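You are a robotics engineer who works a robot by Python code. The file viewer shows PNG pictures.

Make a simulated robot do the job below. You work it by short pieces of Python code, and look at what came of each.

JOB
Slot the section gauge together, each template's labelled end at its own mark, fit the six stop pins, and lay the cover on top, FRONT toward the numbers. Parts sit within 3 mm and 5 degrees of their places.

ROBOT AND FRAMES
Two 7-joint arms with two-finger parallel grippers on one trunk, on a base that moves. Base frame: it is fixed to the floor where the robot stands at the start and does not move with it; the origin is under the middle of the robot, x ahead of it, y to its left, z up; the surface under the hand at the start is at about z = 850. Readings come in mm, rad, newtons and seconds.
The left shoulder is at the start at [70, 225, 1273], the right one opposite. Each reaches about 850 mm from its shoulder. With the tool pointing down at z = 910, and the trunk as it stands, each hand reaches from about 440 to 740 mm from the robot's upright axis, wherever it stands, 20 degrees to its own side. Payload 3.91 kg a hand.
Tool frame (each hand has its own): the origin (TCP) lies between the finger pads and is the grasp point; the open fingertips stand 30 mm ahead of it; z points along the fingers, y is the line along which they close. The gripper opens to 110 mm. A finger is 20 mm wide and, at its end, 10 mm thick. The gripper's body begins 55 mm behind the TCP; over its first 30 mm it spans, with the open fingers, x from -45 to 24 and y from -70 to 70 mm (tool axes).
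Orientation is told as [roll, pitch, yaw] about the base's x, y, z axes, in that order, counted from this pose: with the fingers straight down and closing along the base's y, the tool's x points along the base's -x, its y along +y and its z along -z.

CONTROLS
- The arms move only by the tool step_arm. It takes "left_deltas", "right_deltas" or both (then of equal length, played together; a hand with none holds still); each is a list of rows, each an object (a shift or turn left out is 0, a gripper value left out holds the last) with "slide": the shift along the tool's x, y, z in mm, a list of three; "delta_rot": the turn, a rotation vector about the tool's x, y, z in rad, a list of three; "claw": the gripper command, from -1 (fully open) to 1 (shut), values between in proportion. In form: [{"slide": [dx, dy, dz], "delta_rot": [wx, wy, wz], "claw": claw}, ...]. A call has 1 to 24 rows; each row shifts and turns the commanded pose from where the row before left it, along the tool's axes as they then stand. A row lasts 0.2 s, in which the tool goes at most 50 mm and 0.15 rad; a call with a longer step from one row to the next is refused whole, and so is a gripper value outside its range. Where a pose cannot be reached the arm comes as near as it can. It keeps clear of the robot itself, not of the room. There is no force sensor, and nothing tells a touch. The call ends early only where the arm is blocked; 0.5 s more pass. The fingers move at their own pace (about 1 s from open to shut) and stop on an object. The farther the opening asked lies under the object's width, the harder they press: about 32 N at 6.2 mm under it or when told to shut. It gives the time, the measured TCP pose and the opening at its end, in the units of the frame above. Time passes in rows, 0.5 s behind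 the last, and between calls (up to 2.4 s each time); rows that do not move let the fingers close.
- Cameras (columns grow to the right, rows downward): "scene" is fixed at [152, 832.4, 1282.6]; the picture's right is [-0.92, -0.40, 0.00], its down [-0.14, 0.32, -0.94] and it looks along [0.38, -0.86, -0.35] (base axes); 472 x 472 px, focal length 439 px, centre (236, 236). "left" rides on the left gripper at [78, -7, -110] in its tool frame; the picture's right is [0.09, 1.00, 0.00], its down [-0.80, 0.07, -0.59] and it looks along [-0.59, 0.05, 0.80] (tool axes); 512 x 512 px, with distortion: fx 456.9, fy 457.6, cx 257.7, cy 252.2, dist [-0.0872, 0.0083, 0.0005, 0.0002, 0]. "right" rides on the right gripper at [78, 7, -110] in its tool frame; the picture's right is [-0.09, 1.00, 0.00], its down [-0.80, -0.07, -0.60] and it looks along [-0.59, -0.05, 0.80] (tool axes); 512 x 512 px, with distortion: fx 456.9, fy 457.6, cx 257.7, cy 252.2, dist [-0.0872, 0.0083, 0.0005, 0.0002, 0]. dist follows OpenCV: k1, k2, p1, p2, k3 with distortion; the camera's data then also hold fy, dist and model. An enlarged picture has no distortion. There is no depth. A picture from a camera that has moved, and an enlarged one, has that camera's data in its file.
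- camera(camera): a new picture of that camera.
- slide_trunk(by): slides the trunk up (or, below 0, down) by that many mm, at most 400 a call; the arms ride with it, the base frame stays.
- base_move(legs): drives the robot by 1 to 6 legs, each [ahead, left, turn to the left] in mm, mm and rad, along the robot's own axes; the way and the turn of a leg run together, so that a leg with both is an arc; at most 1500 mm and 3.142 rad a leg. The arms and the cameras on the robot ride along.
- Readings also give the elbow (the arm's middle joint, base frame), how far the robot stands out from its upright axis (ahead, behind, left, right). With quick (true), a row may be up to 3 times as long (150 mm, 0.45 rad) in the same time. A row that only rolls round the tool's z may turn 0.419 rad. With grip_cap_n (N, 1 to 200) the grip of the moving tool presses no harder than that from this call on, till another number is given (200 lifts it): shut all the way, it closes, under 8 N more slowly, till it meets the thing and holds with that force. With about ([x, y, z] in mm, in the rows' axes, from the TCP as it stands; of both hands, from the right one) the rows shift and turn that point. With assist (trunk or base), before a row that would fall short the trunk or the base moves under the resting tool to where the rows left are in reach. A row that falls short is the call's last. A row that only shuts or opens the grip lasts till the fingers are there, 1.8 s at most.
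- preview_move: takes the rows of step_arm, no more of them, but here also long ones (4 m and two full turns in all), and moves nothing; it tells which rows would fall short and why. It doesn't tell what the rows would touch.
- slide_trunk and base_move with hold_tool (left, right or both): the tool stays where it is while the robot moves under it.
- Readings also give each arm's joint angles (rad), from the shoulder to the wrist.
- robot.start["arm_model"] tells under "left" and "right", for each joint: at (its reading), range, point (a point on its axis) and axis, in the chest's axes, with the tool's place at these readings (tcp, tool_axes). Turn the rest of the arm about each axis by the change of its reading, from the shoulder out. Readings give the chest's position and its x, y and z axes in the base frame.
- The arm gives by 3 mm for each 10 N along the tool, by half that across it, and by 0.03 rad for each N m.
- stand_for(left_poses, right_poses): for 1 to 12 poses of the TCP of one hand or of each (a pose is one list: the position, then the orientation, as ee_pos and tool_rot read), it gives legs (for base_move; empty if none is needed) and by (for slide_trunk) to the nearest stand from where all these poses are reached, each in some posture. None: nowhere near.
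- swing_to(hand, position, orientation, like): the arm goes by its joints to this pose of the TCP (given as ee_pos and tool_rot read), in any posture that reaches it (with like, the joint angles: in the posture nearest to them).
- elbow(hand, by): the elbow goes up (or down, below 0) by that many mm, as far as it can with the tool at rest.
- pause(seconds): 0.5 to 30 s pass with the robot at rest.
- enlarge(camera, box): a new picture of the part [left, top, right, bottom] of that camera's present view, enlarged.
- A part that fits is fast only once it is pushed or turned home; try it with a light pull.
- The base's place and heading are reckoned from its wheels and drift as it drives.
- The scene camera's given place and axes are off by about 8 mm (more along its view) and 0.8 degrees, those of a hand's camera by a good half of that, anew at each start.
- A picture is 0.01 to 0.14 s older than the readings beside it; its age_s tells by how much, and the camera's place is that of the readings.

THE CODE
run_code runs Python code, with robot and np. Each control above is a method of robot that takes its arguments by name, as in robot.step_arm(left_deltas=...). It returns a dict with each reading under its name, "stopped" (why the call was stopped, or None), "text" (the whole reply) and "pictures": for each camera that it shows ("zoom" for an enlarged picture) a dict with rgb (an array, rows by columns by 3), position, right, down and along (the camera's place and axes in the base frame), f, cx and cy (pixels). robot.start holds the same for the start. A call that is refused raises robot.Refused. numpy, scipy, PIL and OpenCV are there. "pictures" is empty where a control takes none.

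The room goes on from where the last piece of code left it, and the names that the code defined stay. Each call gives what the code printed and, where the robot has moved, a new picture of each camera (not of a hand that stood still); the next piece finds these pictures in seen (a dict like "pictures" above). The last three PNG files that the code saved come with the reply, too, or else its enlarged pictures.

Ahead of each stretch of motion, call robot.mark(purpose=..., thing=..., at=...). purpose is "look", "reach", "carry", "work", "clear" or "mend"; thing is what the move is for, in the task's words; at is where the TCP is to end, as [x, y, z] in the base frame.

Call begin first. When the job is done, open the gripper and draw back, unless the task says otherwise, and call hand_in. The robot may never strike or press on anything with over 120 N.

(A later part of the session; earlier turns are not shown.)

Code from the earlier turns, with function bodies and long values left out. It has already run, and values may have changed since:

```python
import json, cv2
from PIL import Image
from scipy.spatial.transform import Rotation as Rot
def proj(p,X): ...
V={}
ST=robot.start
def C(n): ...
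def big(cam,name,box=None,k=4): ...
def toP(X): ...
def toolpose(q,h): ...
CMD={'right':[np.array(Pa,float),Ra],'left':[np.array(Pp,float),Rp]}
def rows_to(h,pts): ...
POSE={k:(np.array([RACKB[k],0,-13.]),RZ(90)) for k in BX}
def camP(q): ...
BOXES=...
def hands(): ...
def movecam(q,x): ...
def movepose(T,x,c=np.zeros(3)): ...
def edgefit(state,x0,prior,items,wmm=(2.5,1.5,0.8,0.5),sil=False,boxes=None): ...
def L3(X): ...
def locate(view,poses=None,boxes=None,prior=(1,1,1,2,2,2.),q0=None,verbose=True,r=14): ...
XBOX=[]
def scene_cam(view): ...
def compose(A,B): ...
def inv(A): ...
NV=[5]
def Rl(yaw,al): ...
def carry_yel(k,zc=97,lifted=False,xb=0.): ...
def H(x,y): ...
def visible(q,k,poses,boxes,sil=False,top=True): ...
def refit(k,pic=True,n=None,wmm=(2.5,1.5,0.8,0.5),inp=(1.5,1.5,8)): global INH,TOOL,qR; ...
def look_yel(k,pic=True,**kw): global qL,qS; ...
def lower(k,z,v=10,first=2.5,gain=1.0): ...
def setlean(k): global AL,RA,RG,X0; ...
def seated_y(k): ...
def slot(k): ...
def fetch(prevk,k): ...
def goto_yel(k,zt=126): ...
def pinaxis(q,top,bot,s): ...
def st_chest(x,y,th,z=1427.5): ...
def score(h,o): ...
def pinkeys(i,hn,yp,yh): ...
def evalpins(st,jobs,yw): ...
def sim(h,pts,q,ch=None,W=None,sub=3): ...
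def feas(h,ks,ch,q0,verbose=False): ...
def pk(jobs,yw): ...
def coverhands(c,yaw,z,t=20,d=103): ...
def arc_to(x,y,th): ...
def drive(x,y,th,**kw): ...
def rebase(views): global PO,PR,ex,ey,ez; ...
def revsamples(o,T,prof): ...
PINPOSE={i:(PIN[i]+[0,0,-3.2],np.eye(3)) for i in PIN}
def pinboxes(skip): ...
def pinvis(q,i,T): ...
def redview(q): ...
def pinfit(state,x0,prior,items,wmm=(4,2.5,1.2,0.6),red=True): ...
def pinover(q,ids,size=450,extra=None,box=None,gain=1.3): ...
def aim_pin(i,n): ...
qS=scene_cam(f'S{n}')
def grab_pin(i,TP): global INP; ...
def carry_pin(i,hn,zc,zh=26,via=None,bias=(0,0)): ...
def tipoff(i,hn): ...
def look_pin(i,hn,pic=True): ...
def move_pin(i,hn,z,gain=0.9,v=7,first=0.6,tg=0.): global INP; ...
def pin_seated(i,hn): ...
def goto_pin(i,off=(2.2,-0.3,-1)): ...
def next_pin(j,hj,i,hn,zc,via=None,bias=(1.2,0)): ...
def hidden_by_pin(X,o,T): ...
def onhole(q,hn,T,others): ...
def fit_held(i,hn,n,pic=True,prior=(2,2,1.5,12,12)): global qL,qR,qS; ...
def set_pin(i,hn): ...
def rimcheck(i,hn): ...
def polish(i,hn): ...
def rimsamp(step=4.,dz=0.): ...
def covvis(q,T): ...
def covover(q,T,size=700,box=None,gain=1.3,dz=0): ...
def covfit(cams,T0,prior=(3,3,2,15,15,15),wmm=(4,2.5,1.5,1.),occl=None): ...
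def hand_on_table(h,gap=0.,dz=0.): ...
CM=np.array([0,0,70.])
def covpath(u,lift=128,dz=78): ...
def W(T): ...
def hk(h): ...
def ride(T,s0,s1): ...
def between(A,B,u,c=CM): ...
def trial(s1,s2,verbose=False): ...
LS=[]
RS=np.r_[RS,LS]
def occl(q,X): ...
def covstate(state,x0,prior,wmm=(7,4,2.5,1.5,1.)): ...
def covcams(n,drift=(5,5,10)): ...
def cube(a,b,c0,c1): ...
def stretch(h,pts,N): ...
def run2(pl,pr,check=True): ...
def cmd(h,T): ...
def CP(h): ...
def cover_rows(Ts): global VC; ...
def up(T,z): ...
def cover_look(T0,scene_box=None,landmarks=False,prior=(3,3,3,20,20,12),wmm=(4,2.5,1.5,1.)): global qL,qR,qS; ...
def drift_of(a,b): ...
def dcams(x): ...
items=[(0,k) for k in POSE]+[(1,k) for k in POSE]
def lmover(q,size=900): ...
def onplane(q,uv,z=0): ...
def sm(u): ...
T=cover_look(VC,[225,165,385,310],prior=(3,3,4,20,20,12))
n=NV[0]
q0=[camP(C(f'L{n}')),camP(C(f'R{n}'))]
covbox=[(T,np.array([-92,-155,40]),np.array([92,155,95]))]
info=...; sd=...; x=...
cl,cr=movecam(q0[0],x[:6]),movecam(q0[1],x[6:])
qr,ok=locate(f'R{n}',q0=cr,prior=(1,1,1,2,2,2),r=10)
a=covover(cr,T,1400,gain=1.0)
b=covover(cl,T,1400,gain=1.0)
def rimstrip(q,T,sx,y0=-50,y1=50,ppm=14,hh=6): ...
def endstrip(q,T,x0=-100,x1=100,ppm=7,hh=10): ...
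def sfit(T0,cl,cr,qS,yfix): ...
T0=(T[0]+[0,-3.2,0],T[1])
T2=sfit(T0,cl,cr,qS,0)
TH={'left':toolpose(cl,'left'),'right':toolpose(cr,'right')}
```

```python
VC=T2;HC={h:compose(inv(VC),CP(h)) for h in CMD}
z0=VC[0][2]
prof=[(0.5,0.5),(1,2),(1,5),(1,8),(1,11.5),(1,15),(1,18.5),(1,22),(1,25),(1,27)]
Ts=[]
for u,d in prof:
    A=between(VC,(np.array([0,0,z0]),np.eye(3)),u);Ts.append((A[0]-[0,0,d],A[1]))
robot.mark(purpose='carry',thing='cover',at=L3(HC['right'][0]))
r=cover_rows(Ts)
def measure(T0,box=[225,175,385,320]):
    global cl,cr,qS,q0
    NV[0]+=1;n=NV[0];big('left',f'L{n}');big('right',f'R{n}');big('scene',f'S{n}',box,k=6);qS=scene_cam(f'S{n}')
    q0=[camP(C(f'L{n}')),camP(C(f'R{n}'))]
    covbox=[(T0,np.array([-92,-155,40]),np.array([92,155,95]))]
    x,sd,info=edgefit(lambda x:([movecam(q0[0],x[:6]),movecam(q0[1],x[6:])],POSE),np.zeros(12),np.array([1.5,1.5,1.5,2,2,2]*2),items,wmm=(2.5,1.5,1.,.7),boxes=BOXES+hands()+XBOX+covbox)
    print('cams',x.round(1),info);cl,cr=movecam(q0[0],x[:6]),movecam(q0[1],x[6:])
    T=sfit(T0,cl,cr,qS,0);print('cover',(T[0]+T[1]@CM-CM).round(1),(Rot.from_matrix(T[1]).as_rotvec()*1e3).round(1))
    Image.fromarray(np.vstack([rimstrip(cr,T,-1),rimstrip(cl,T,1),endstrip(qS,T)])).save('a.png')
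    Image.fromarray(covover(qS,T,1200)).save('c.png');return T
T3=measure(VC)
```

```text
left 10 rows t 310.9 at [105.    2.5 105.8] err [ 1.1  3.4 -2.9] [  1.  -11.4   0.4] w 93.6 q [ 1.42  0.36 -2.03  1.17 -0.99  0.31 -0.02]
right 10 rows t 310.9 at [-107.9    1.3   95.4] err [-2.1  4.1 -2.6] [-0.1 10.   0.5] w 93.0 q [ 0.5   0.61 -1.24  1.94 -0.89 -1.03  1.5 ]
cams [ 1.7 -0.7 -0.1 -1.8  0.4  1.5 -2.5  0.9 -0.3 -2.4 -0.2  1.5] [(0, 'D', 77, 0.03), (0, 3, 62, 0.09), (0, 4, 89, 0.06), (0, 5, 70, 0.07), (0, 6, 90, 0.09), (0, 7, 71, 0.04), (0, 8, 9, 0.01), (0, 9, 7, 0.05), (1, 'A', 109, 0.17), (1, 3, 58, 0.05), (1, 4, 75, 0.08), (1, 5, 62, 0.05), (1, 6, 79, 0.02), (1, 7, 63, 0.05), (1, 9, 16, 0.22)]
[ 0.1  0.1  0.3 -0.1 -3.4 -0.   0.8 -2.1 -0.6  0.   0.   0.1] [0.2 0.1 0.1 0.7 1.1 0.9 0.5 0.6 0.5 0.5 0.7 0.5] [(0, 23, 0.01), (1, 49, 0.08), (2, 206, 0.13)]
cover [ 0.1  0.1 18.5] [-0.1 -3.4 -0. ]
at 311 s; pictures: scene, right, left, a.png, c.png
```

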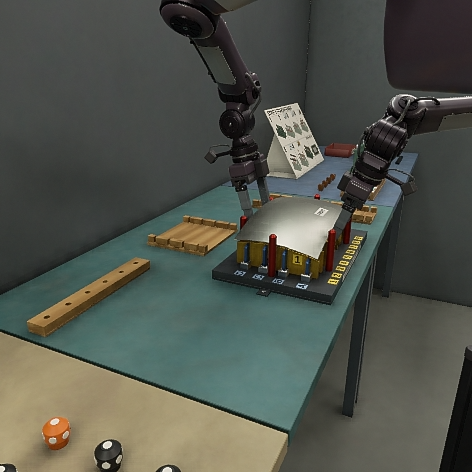

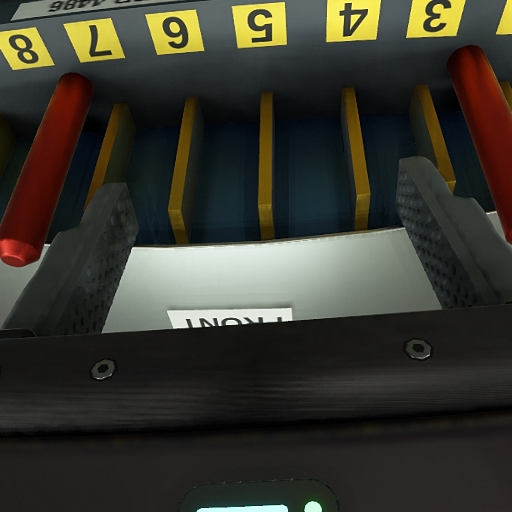

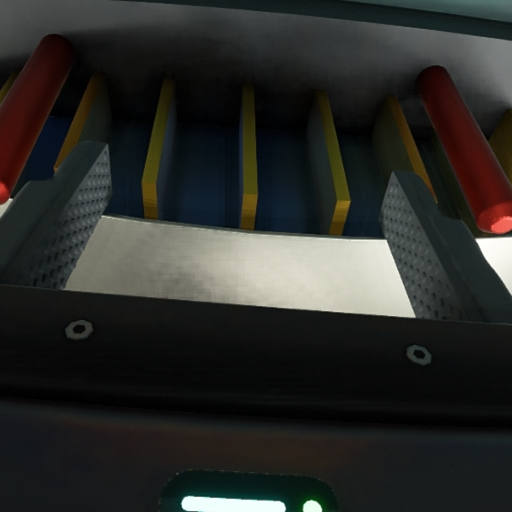

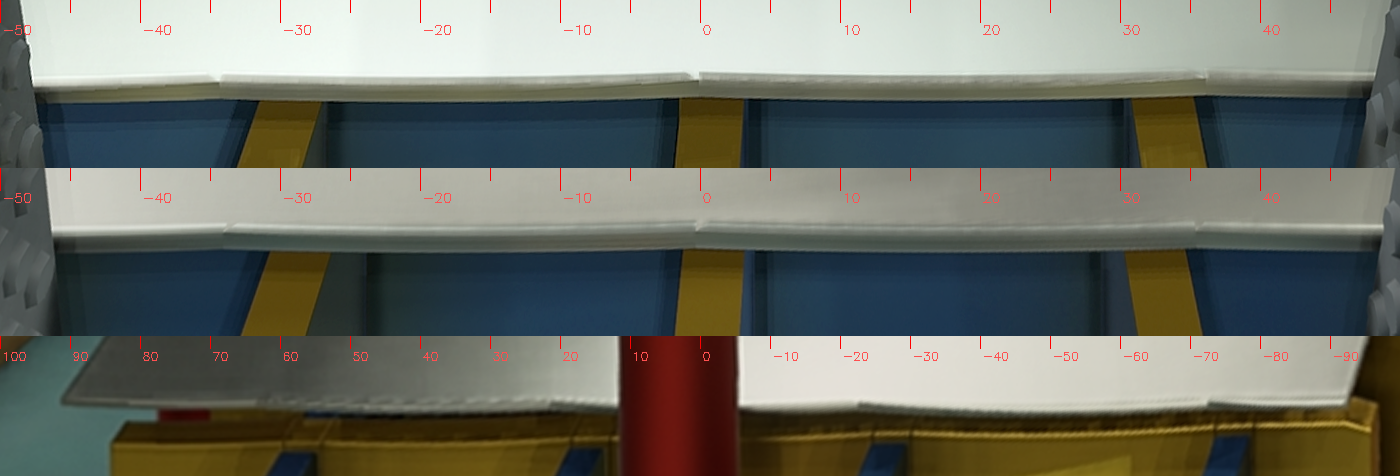

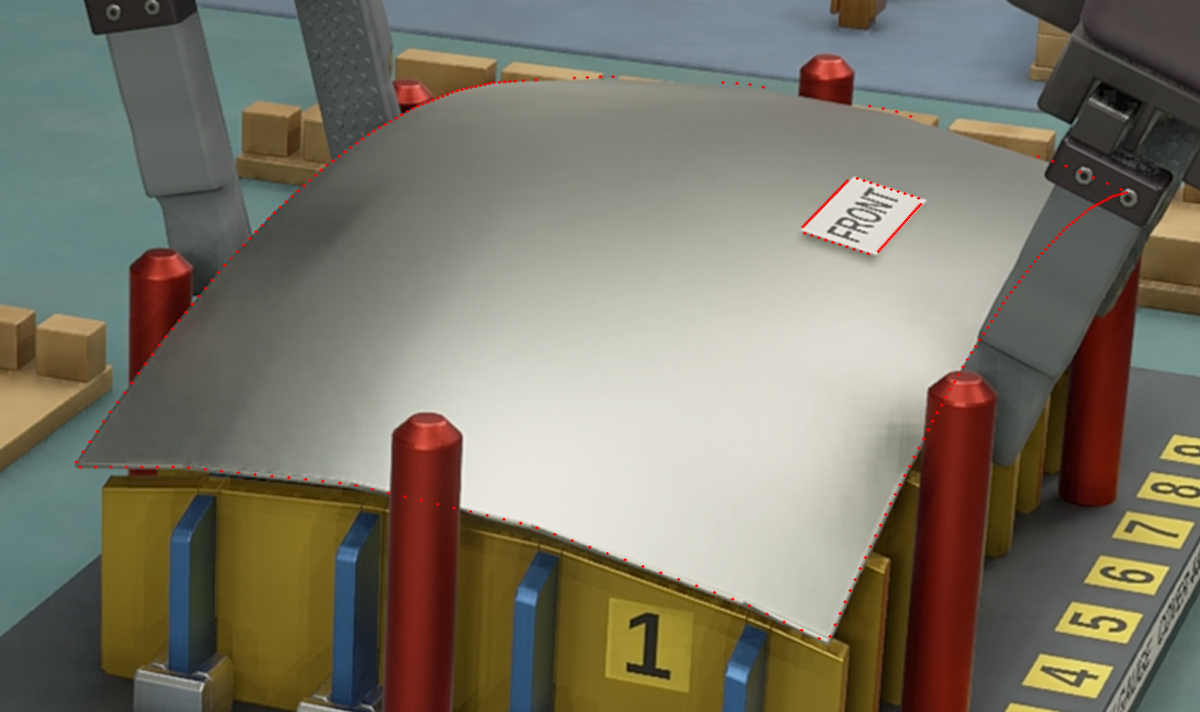

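```python
VC=T3;HC={h:compose(inv(VC),CP(h)) for h in CMD}
Ts=[(VC[0]-[0,0,d],VC[1]) for d in (1.5,5,8.5,12,15,17,18.3,19)]
r=cover_rows(Ts)
T4=measure(VC)
```

```text
left 8 rows t 313.1 at [105.    1.1  88.9] err [ 1.1  2.  -0.8] [ 4.9 -3.5 -0.6] w 93.5 q [ 1.39  0.33 -2.05  1.1  -0.98  0.33 -0.04]
right 8 rows t 313.1 at [-108.9    2.    77.1] err [-3.1  4.9 -1.9] [-1.9  6.   2.8] w 92.7 q [ 0.51  0.62 -1.3   1.9  -0.76 -1.01  1.42]
cams [ 1.3 -0.5 -1.1 -2.3  1.6  1.3 -1.6  0.4 -0.1 -3.1 -0.5 -0.9] [(0, 'D', 53, 0.02), (0, 3, 39, 0.13), (0, 4, 83, 0.06), (0, 5, 70, 0.1), (0, 6, 85, 0.11), (0, 7, 49, 0.05), (0, 8, 4, 0.07), (0, 9, 2, 0.35), (1, 'A', 70, 0.04), (1, 3, 32, 0.02), (1, 4, 75, 0.07), (1, 5, 62, 0.11), (1, 6, 79, 0.03), (1, 7, 41, 0.03), (1, 9, 4, 0.13)]
[-1.2  0.1  2.  -0.3  0.9 -1.1  0.1 -1.7 -1.   0.3  0.2 -0.2] [0.2 0.1 0.1 0.7 1.1 0.9 0.5 0.6 0.5 0.5 0.7 0.5] [(0, 23, 0.01), (1, 23, 0.02), (2, 208, 0.12)]
cover [-1.1  0.1  1.5] [-0.4 -2.5 -1.1]
at 313 s; pictures: scene, right, left, a.png, c.png
```

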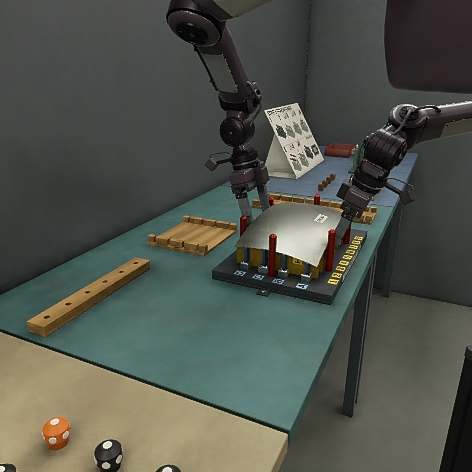

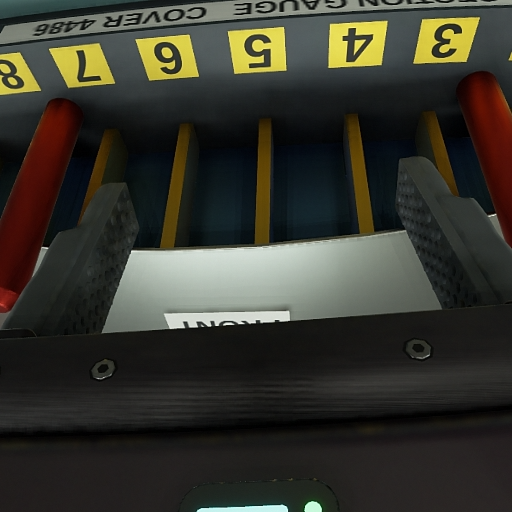

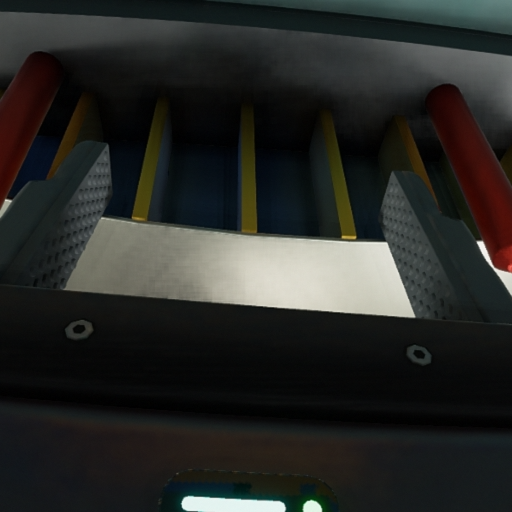

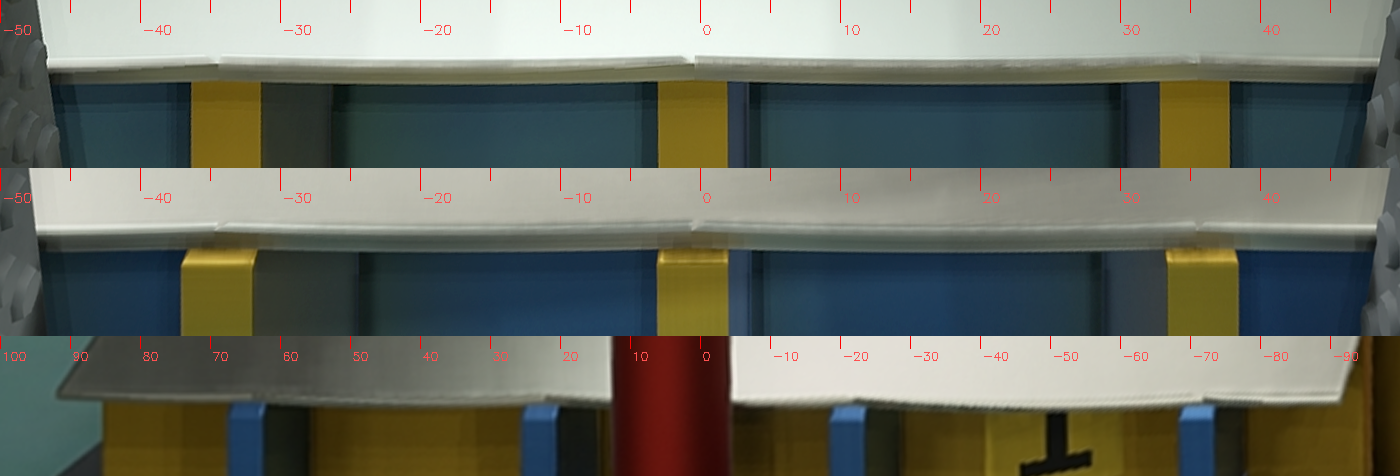

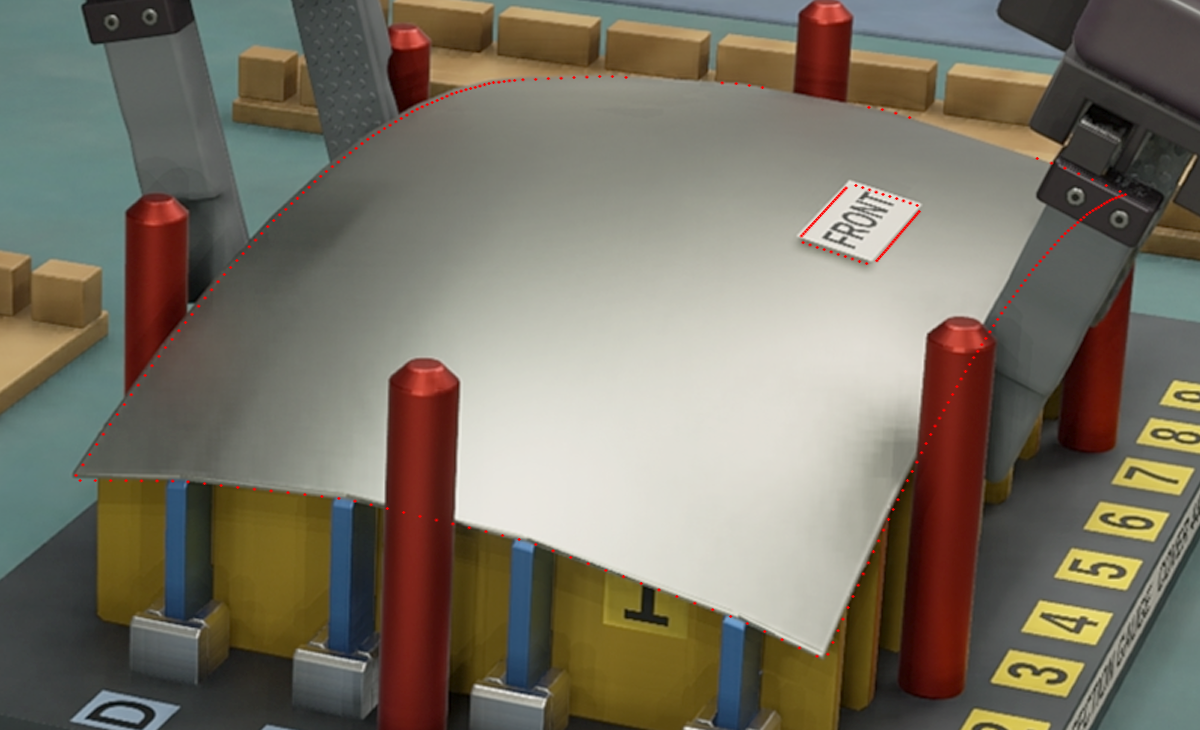

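```python
path=[(2,0),(5,0),(9,0.5),(14,2),(19,9),(24,24),(28,46),(31,72),(33,98),(34,120),(35,135),(35,141)]
P={}
for h,s,dy in(('left',1,1.),('right',-1,2.5)):
    p,R=CP(h);P[h]=[W((p+[s*o,dy*min(1,o/5),z],R))+((None if z<70 else -1),) for o,z in path]
print(rows_to('left',P['left'])[6:9])
r=robot.preview_move(left_deltas=rows_to('left',P['left']),right_deltas=rows_to('right',P['right']));print(r['text'])
```

```text
[{'slide': [-1.777629661310872, 1.110993789910648, -22.262203969643448], 'delta_rot': [0.0, 0.0, 0.0]}, {'slide': [-3.7701738964805767, 1.311984032369016, -25.866280882436612], 'delta_rot': [0.0, 0.0, 0.0], 'claw': -1}, {'slide': [-4.736633226177498, 1.3114000895911295, -25.609461835143918], 'delta_rot': [0.0, 0.0, 0.0], 'claw': -1}]
every row is in reach
at 313 s; pictures: scene
```

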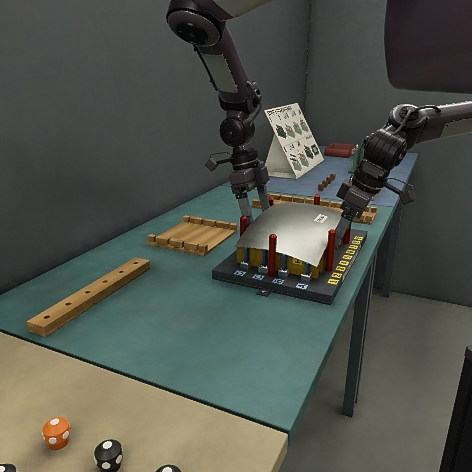

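```python
robot.mark(purpose='clear',thing='cover',at=[float(v) for v in P['right'][-1][0]])
r=run2(P['left'],P['right'],check=False)
NV[0]+=1;n=NV[0];big('left',f'L{n}');big('right',f'R{n}');big('scene',f'S{n}',[205,190,385,320],k=6);qS=scene_cam(f'S{n}')
for nm,f in((f'R{n}','r.png'),(f'L{n}','l.png'),(f'S{n}','s.png')):
    im=V[nm]['rgb'];s=1200/im.shape[1];Image.fromarray(cv2.resize(im,None,fx=s,fy=s,interpolation=cv2.INTER_AREA)).save(f)
```

```text
left 12 rows t 316.7 at [136.8   1.7 229.4] err [-2.1  1.7 -1.3] [ 7.9  1.5 -2.4] w 109.9 q [ 1.68  0.44 -2.    1.28 -1.18  0.46 -0.02]
right 12 rows t 316.7 at [-141.5    3.9  218.8] err [-0.8  4.2 -1.2] [0.  2.  3.5] w 109.7 q [ 1.11  0.6  -1.51  2.3  -1.47 -0.76  2.47]
at 317 s; pictures: scene, right, left, r.png, l.png, s.png
```

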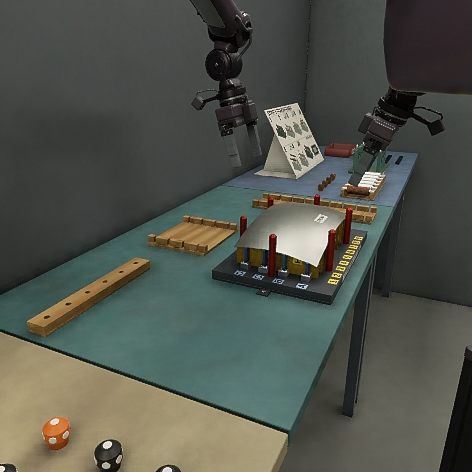

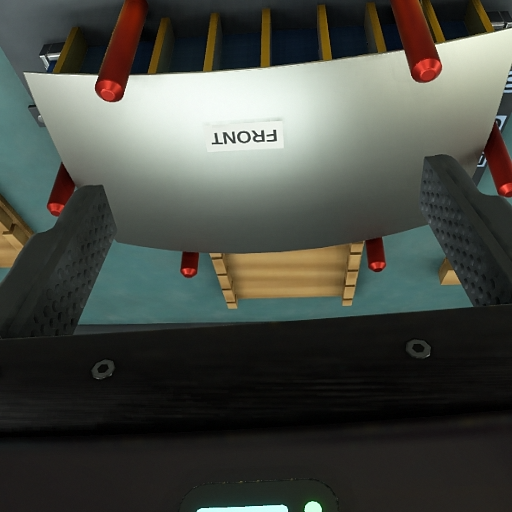

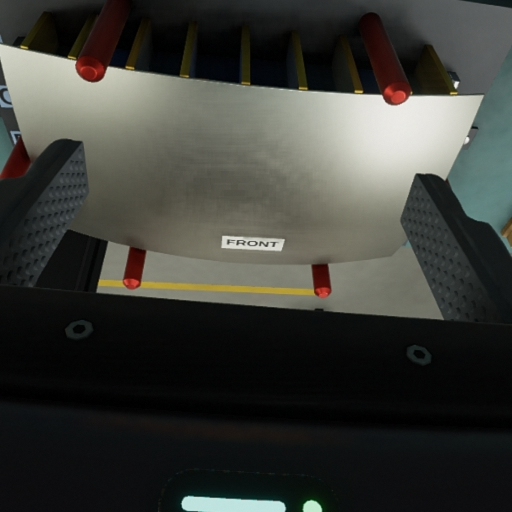

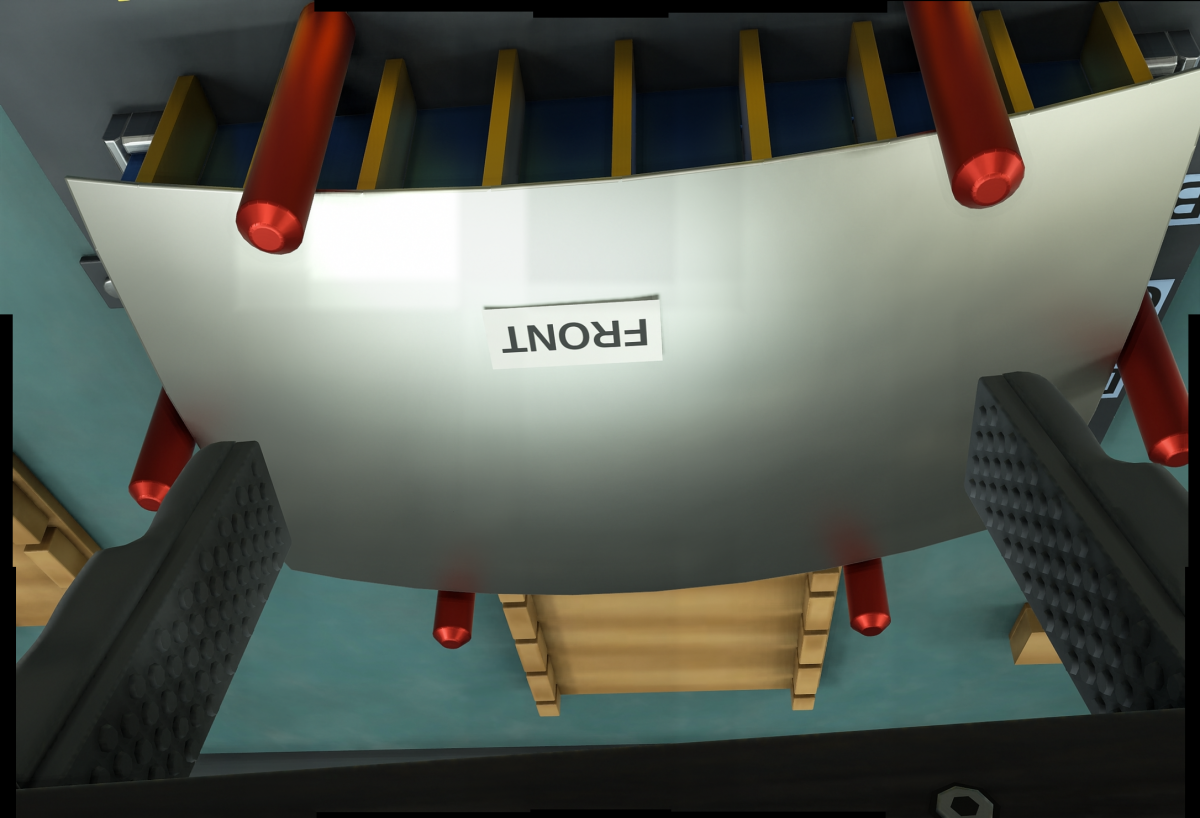

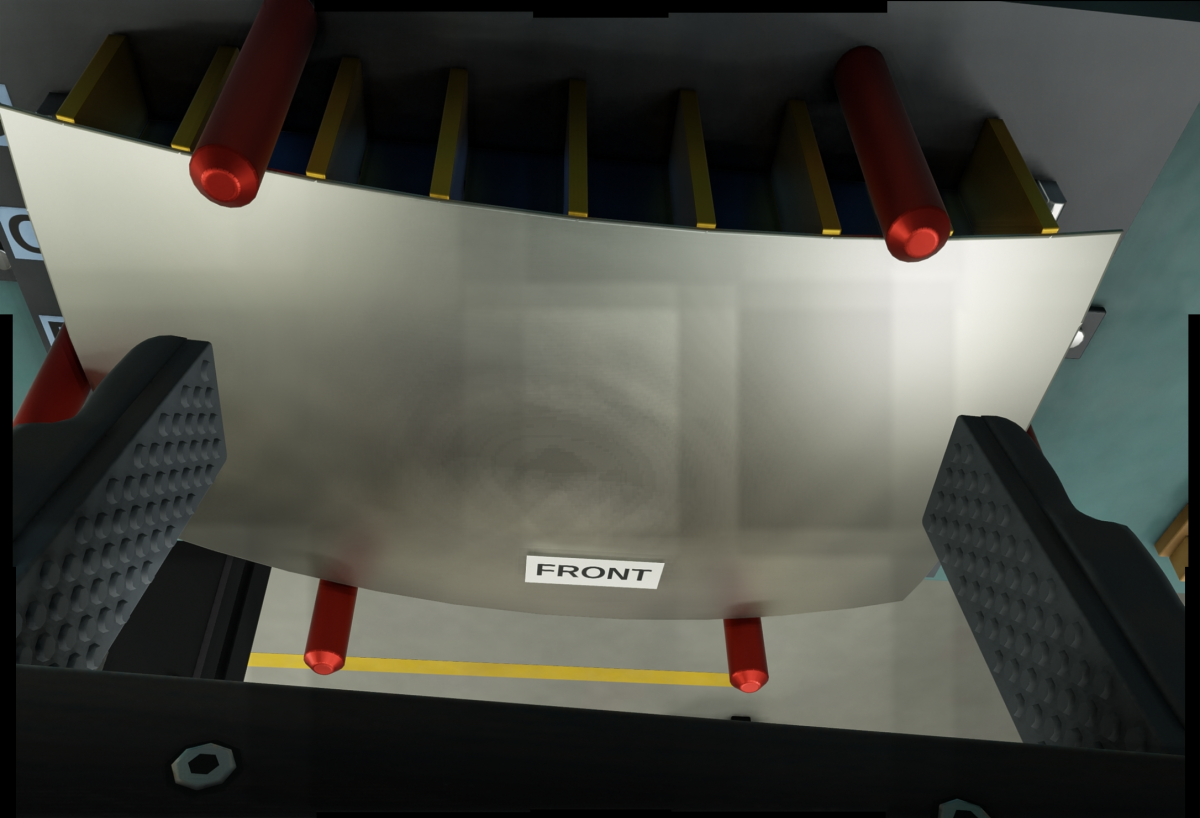

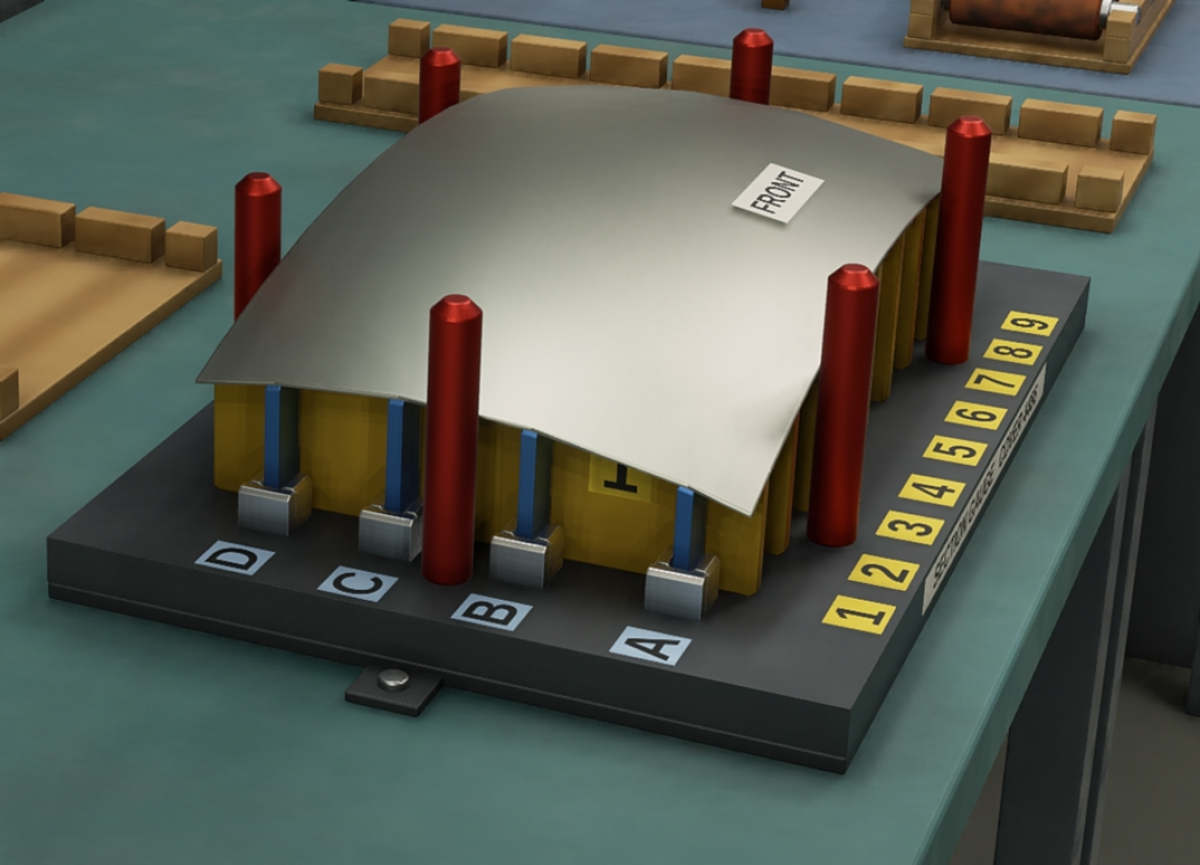

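```python
q0=[camP(C(f'L{n}')),camP(C(f'R{n}'))]
covbox=[((np.zeros(3),np.eye(3)),np.array([-91,-155,40]),np.array([91,155,95]))]
bx=BOXES+hands()+XBOX+covbox
x,sd,info=edgefit(lambda x:([movecam(q0[0],x[:6]),movecam(q0[1],x[6:])],POSE),np.zeros(12),np.array([1.5,1.5,1.5,2,2,2]*2),items,wmm=(2.5,1.5,1.,.7),boxes=bx)
print('cams',x.round(1),info);cl,cr=movecam(q0[0],x[:6]),movecam(q0[1],x[6:])
st=lambda x:([movecam(cl,x[6:12]),movecam(cr,x[12:18]),movecam(qS,x[18:24])],movepose((np.array([0,0,1.]),np.eye(3)),x[:6],CM))
x,sd,info=covstate(st,np.zeros(24),[3,3,3,15,15,15]+[.4,.4,.4,.7,.7,.7]*2+[.8,.8,.8,.7,.7,.7],(3,2,1.2,.8))
(c1,c2,c3),TF=st(x);print('cover',(TF[0]+TF[1]@CM-CM).round(1),np.degrees(Rot.from_matrix(TF[1]).as_rotvec()).round(2),sd[:6].round(1),info)
def finover(q,size=1200):
    im=covover(q,TF,size,box=[0,0,q['rgb'].shape[1],q['rgb'].shape[0]]).copy();s=size/max(q['rgb'].shape[:2])
    a=np.linspace(0,2*np.pi,20,endpoint=False)
    for i,Tp in PINPOSE.items():
        for rr,z in((8,88),(4,92)):
            for u,v in proj(q,Tp[0]+np.c_[rr*np.cos(a),rr*np.sin(a),np.full(20,z)]):cv2.circle(im,(int(u*s*16),int(v*s*16)),14,(0,255,0),-1,cv2.LINE_AA,4)
    return im
Image.fromarray(finover(c1)).save('a.png');Image.fromarray(finover(c2)).save('b.png');Image.fromarray(finover(c3)).save('c.png')
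for k in POSE:print(k,POSE[k][0].round(1))
```

```text
cams [ 0.8 -0.1  0.2 -2.1 -1.4  2.4 -0.9  0.1  0.6 -0.5  0.1  2.8] [(0, 1, 58, 0.09), (0, 2, 28, 0.05), (0, 3, 74, 0.16), (0, 4, 70, 0.04), (0, 5, 72, 0.12), (0, 6, 82, 0.06), (0, 7, 80, 0.13), (0, 9, 72, 0.08), (1, 'A', 76, 0.12), (1, 1, 40, 0.4), (1, 2, 21, 0.17), (1, 3, 69, 0.13), (1, 4, 60, 0.1), (1, 5, 62, 0.08), (1, 6, 76, 0.06), (1, 7, 75, 0.03), (1, 9, 65, 0.04)]
cover [-0.9  0.2  2. ] [ 0.01 -0.21 -0.05] [0.3 0.3 0.3 0.5 0.6 0.6] [(0, 241, 0.08), (1, 231, 0.11), (2, 242, 0.1)]
A [-71.8  -0.3   0.3]
B [-21.8  -0.5   0.3]
C [22.2 -0.4  0.3]
D [64.2 -0.4  0.1]
1 [  0.1 135.8   0.2]
2 [  0.1 103.8   0.2]
3 [ 0.1 67.8  0.2]
4 [ 0.1 35.8  0.2]
5 [ 0.1 -0.2  0.2]
6 [  0.1 -34.2   0.2]
7 [  0.1 -68.2   0.2]
8 [   0.1 -100.2    0.2]
9 [   0.1 -132.2    0.2]
at 317 s; pictures: a.png, b.png, c.png
```

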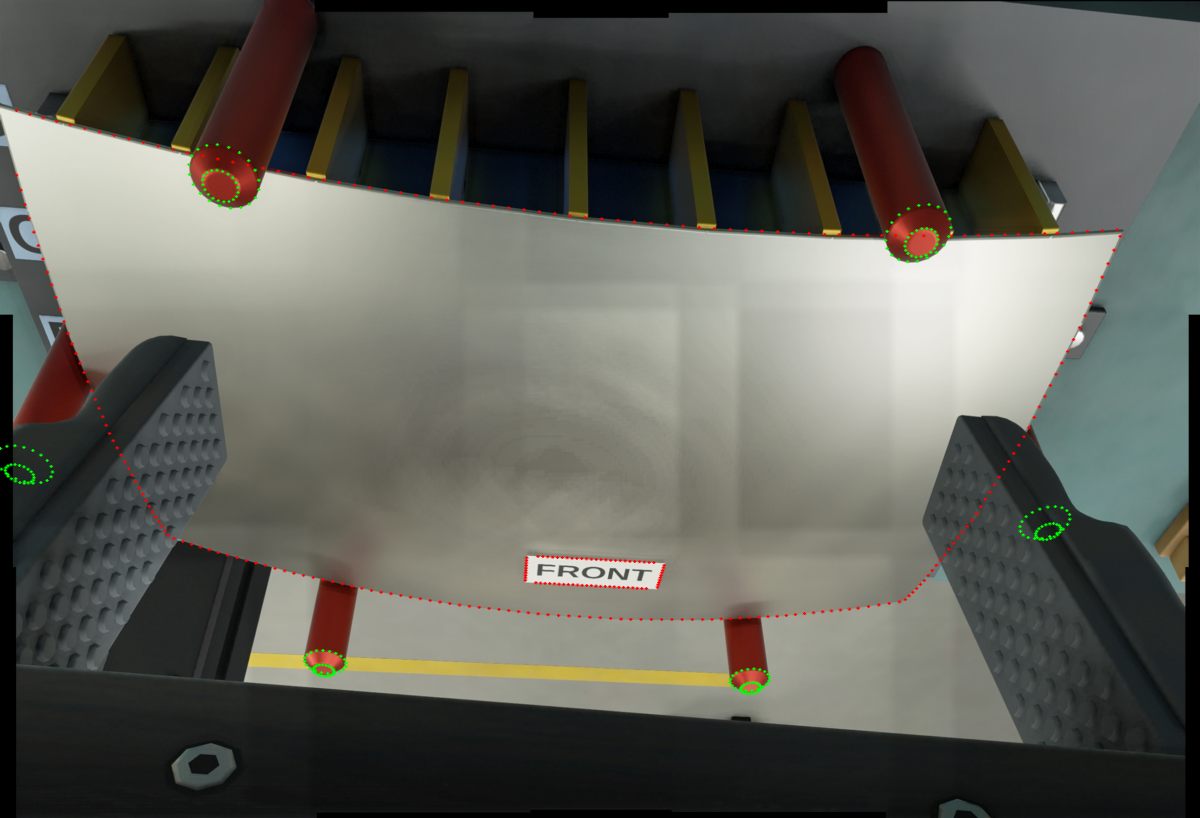

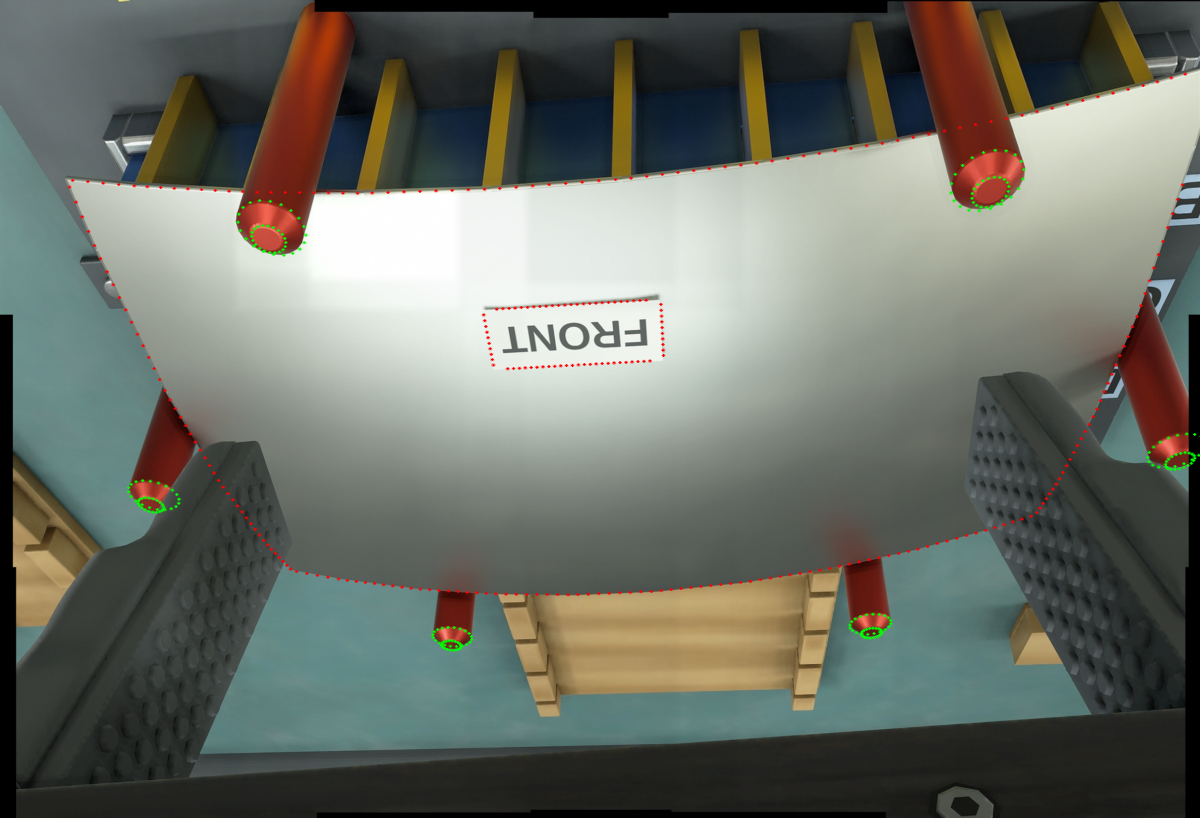

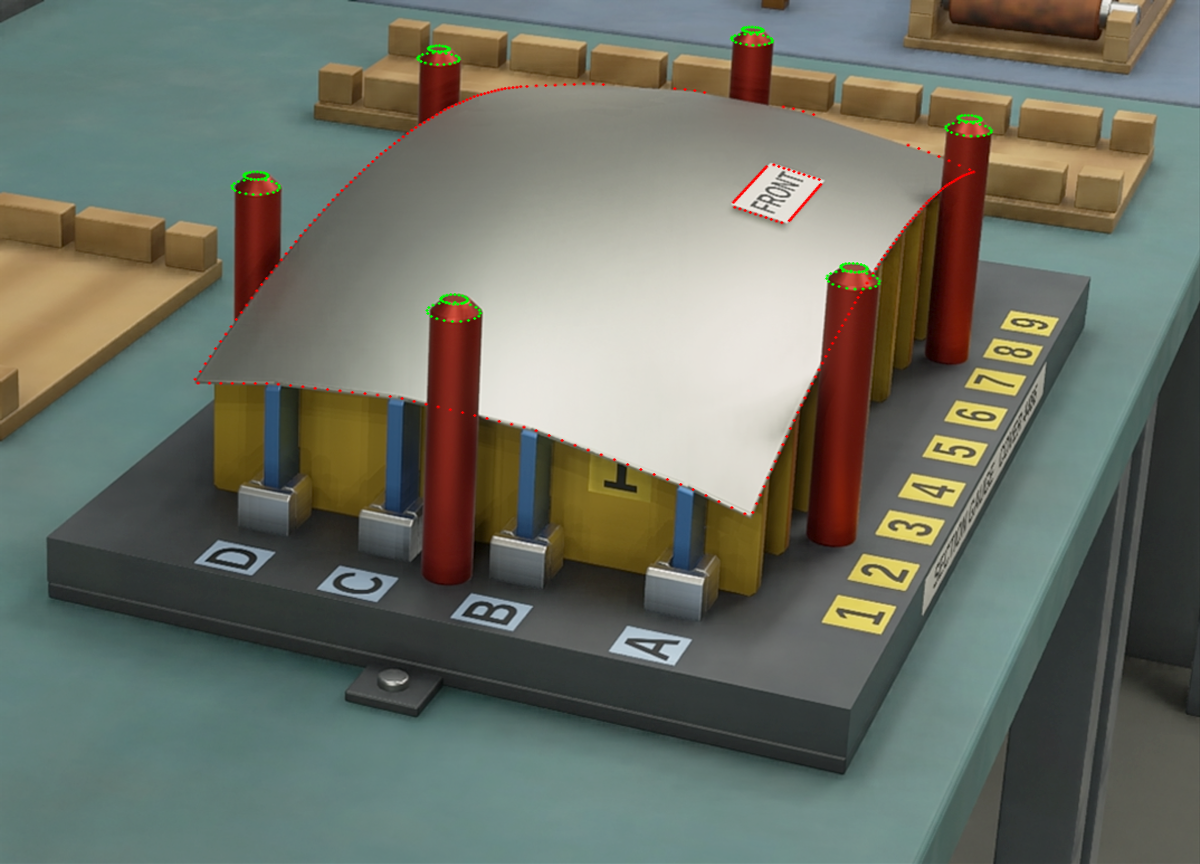

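Request:
hand_in()

```text
Handed in.
```

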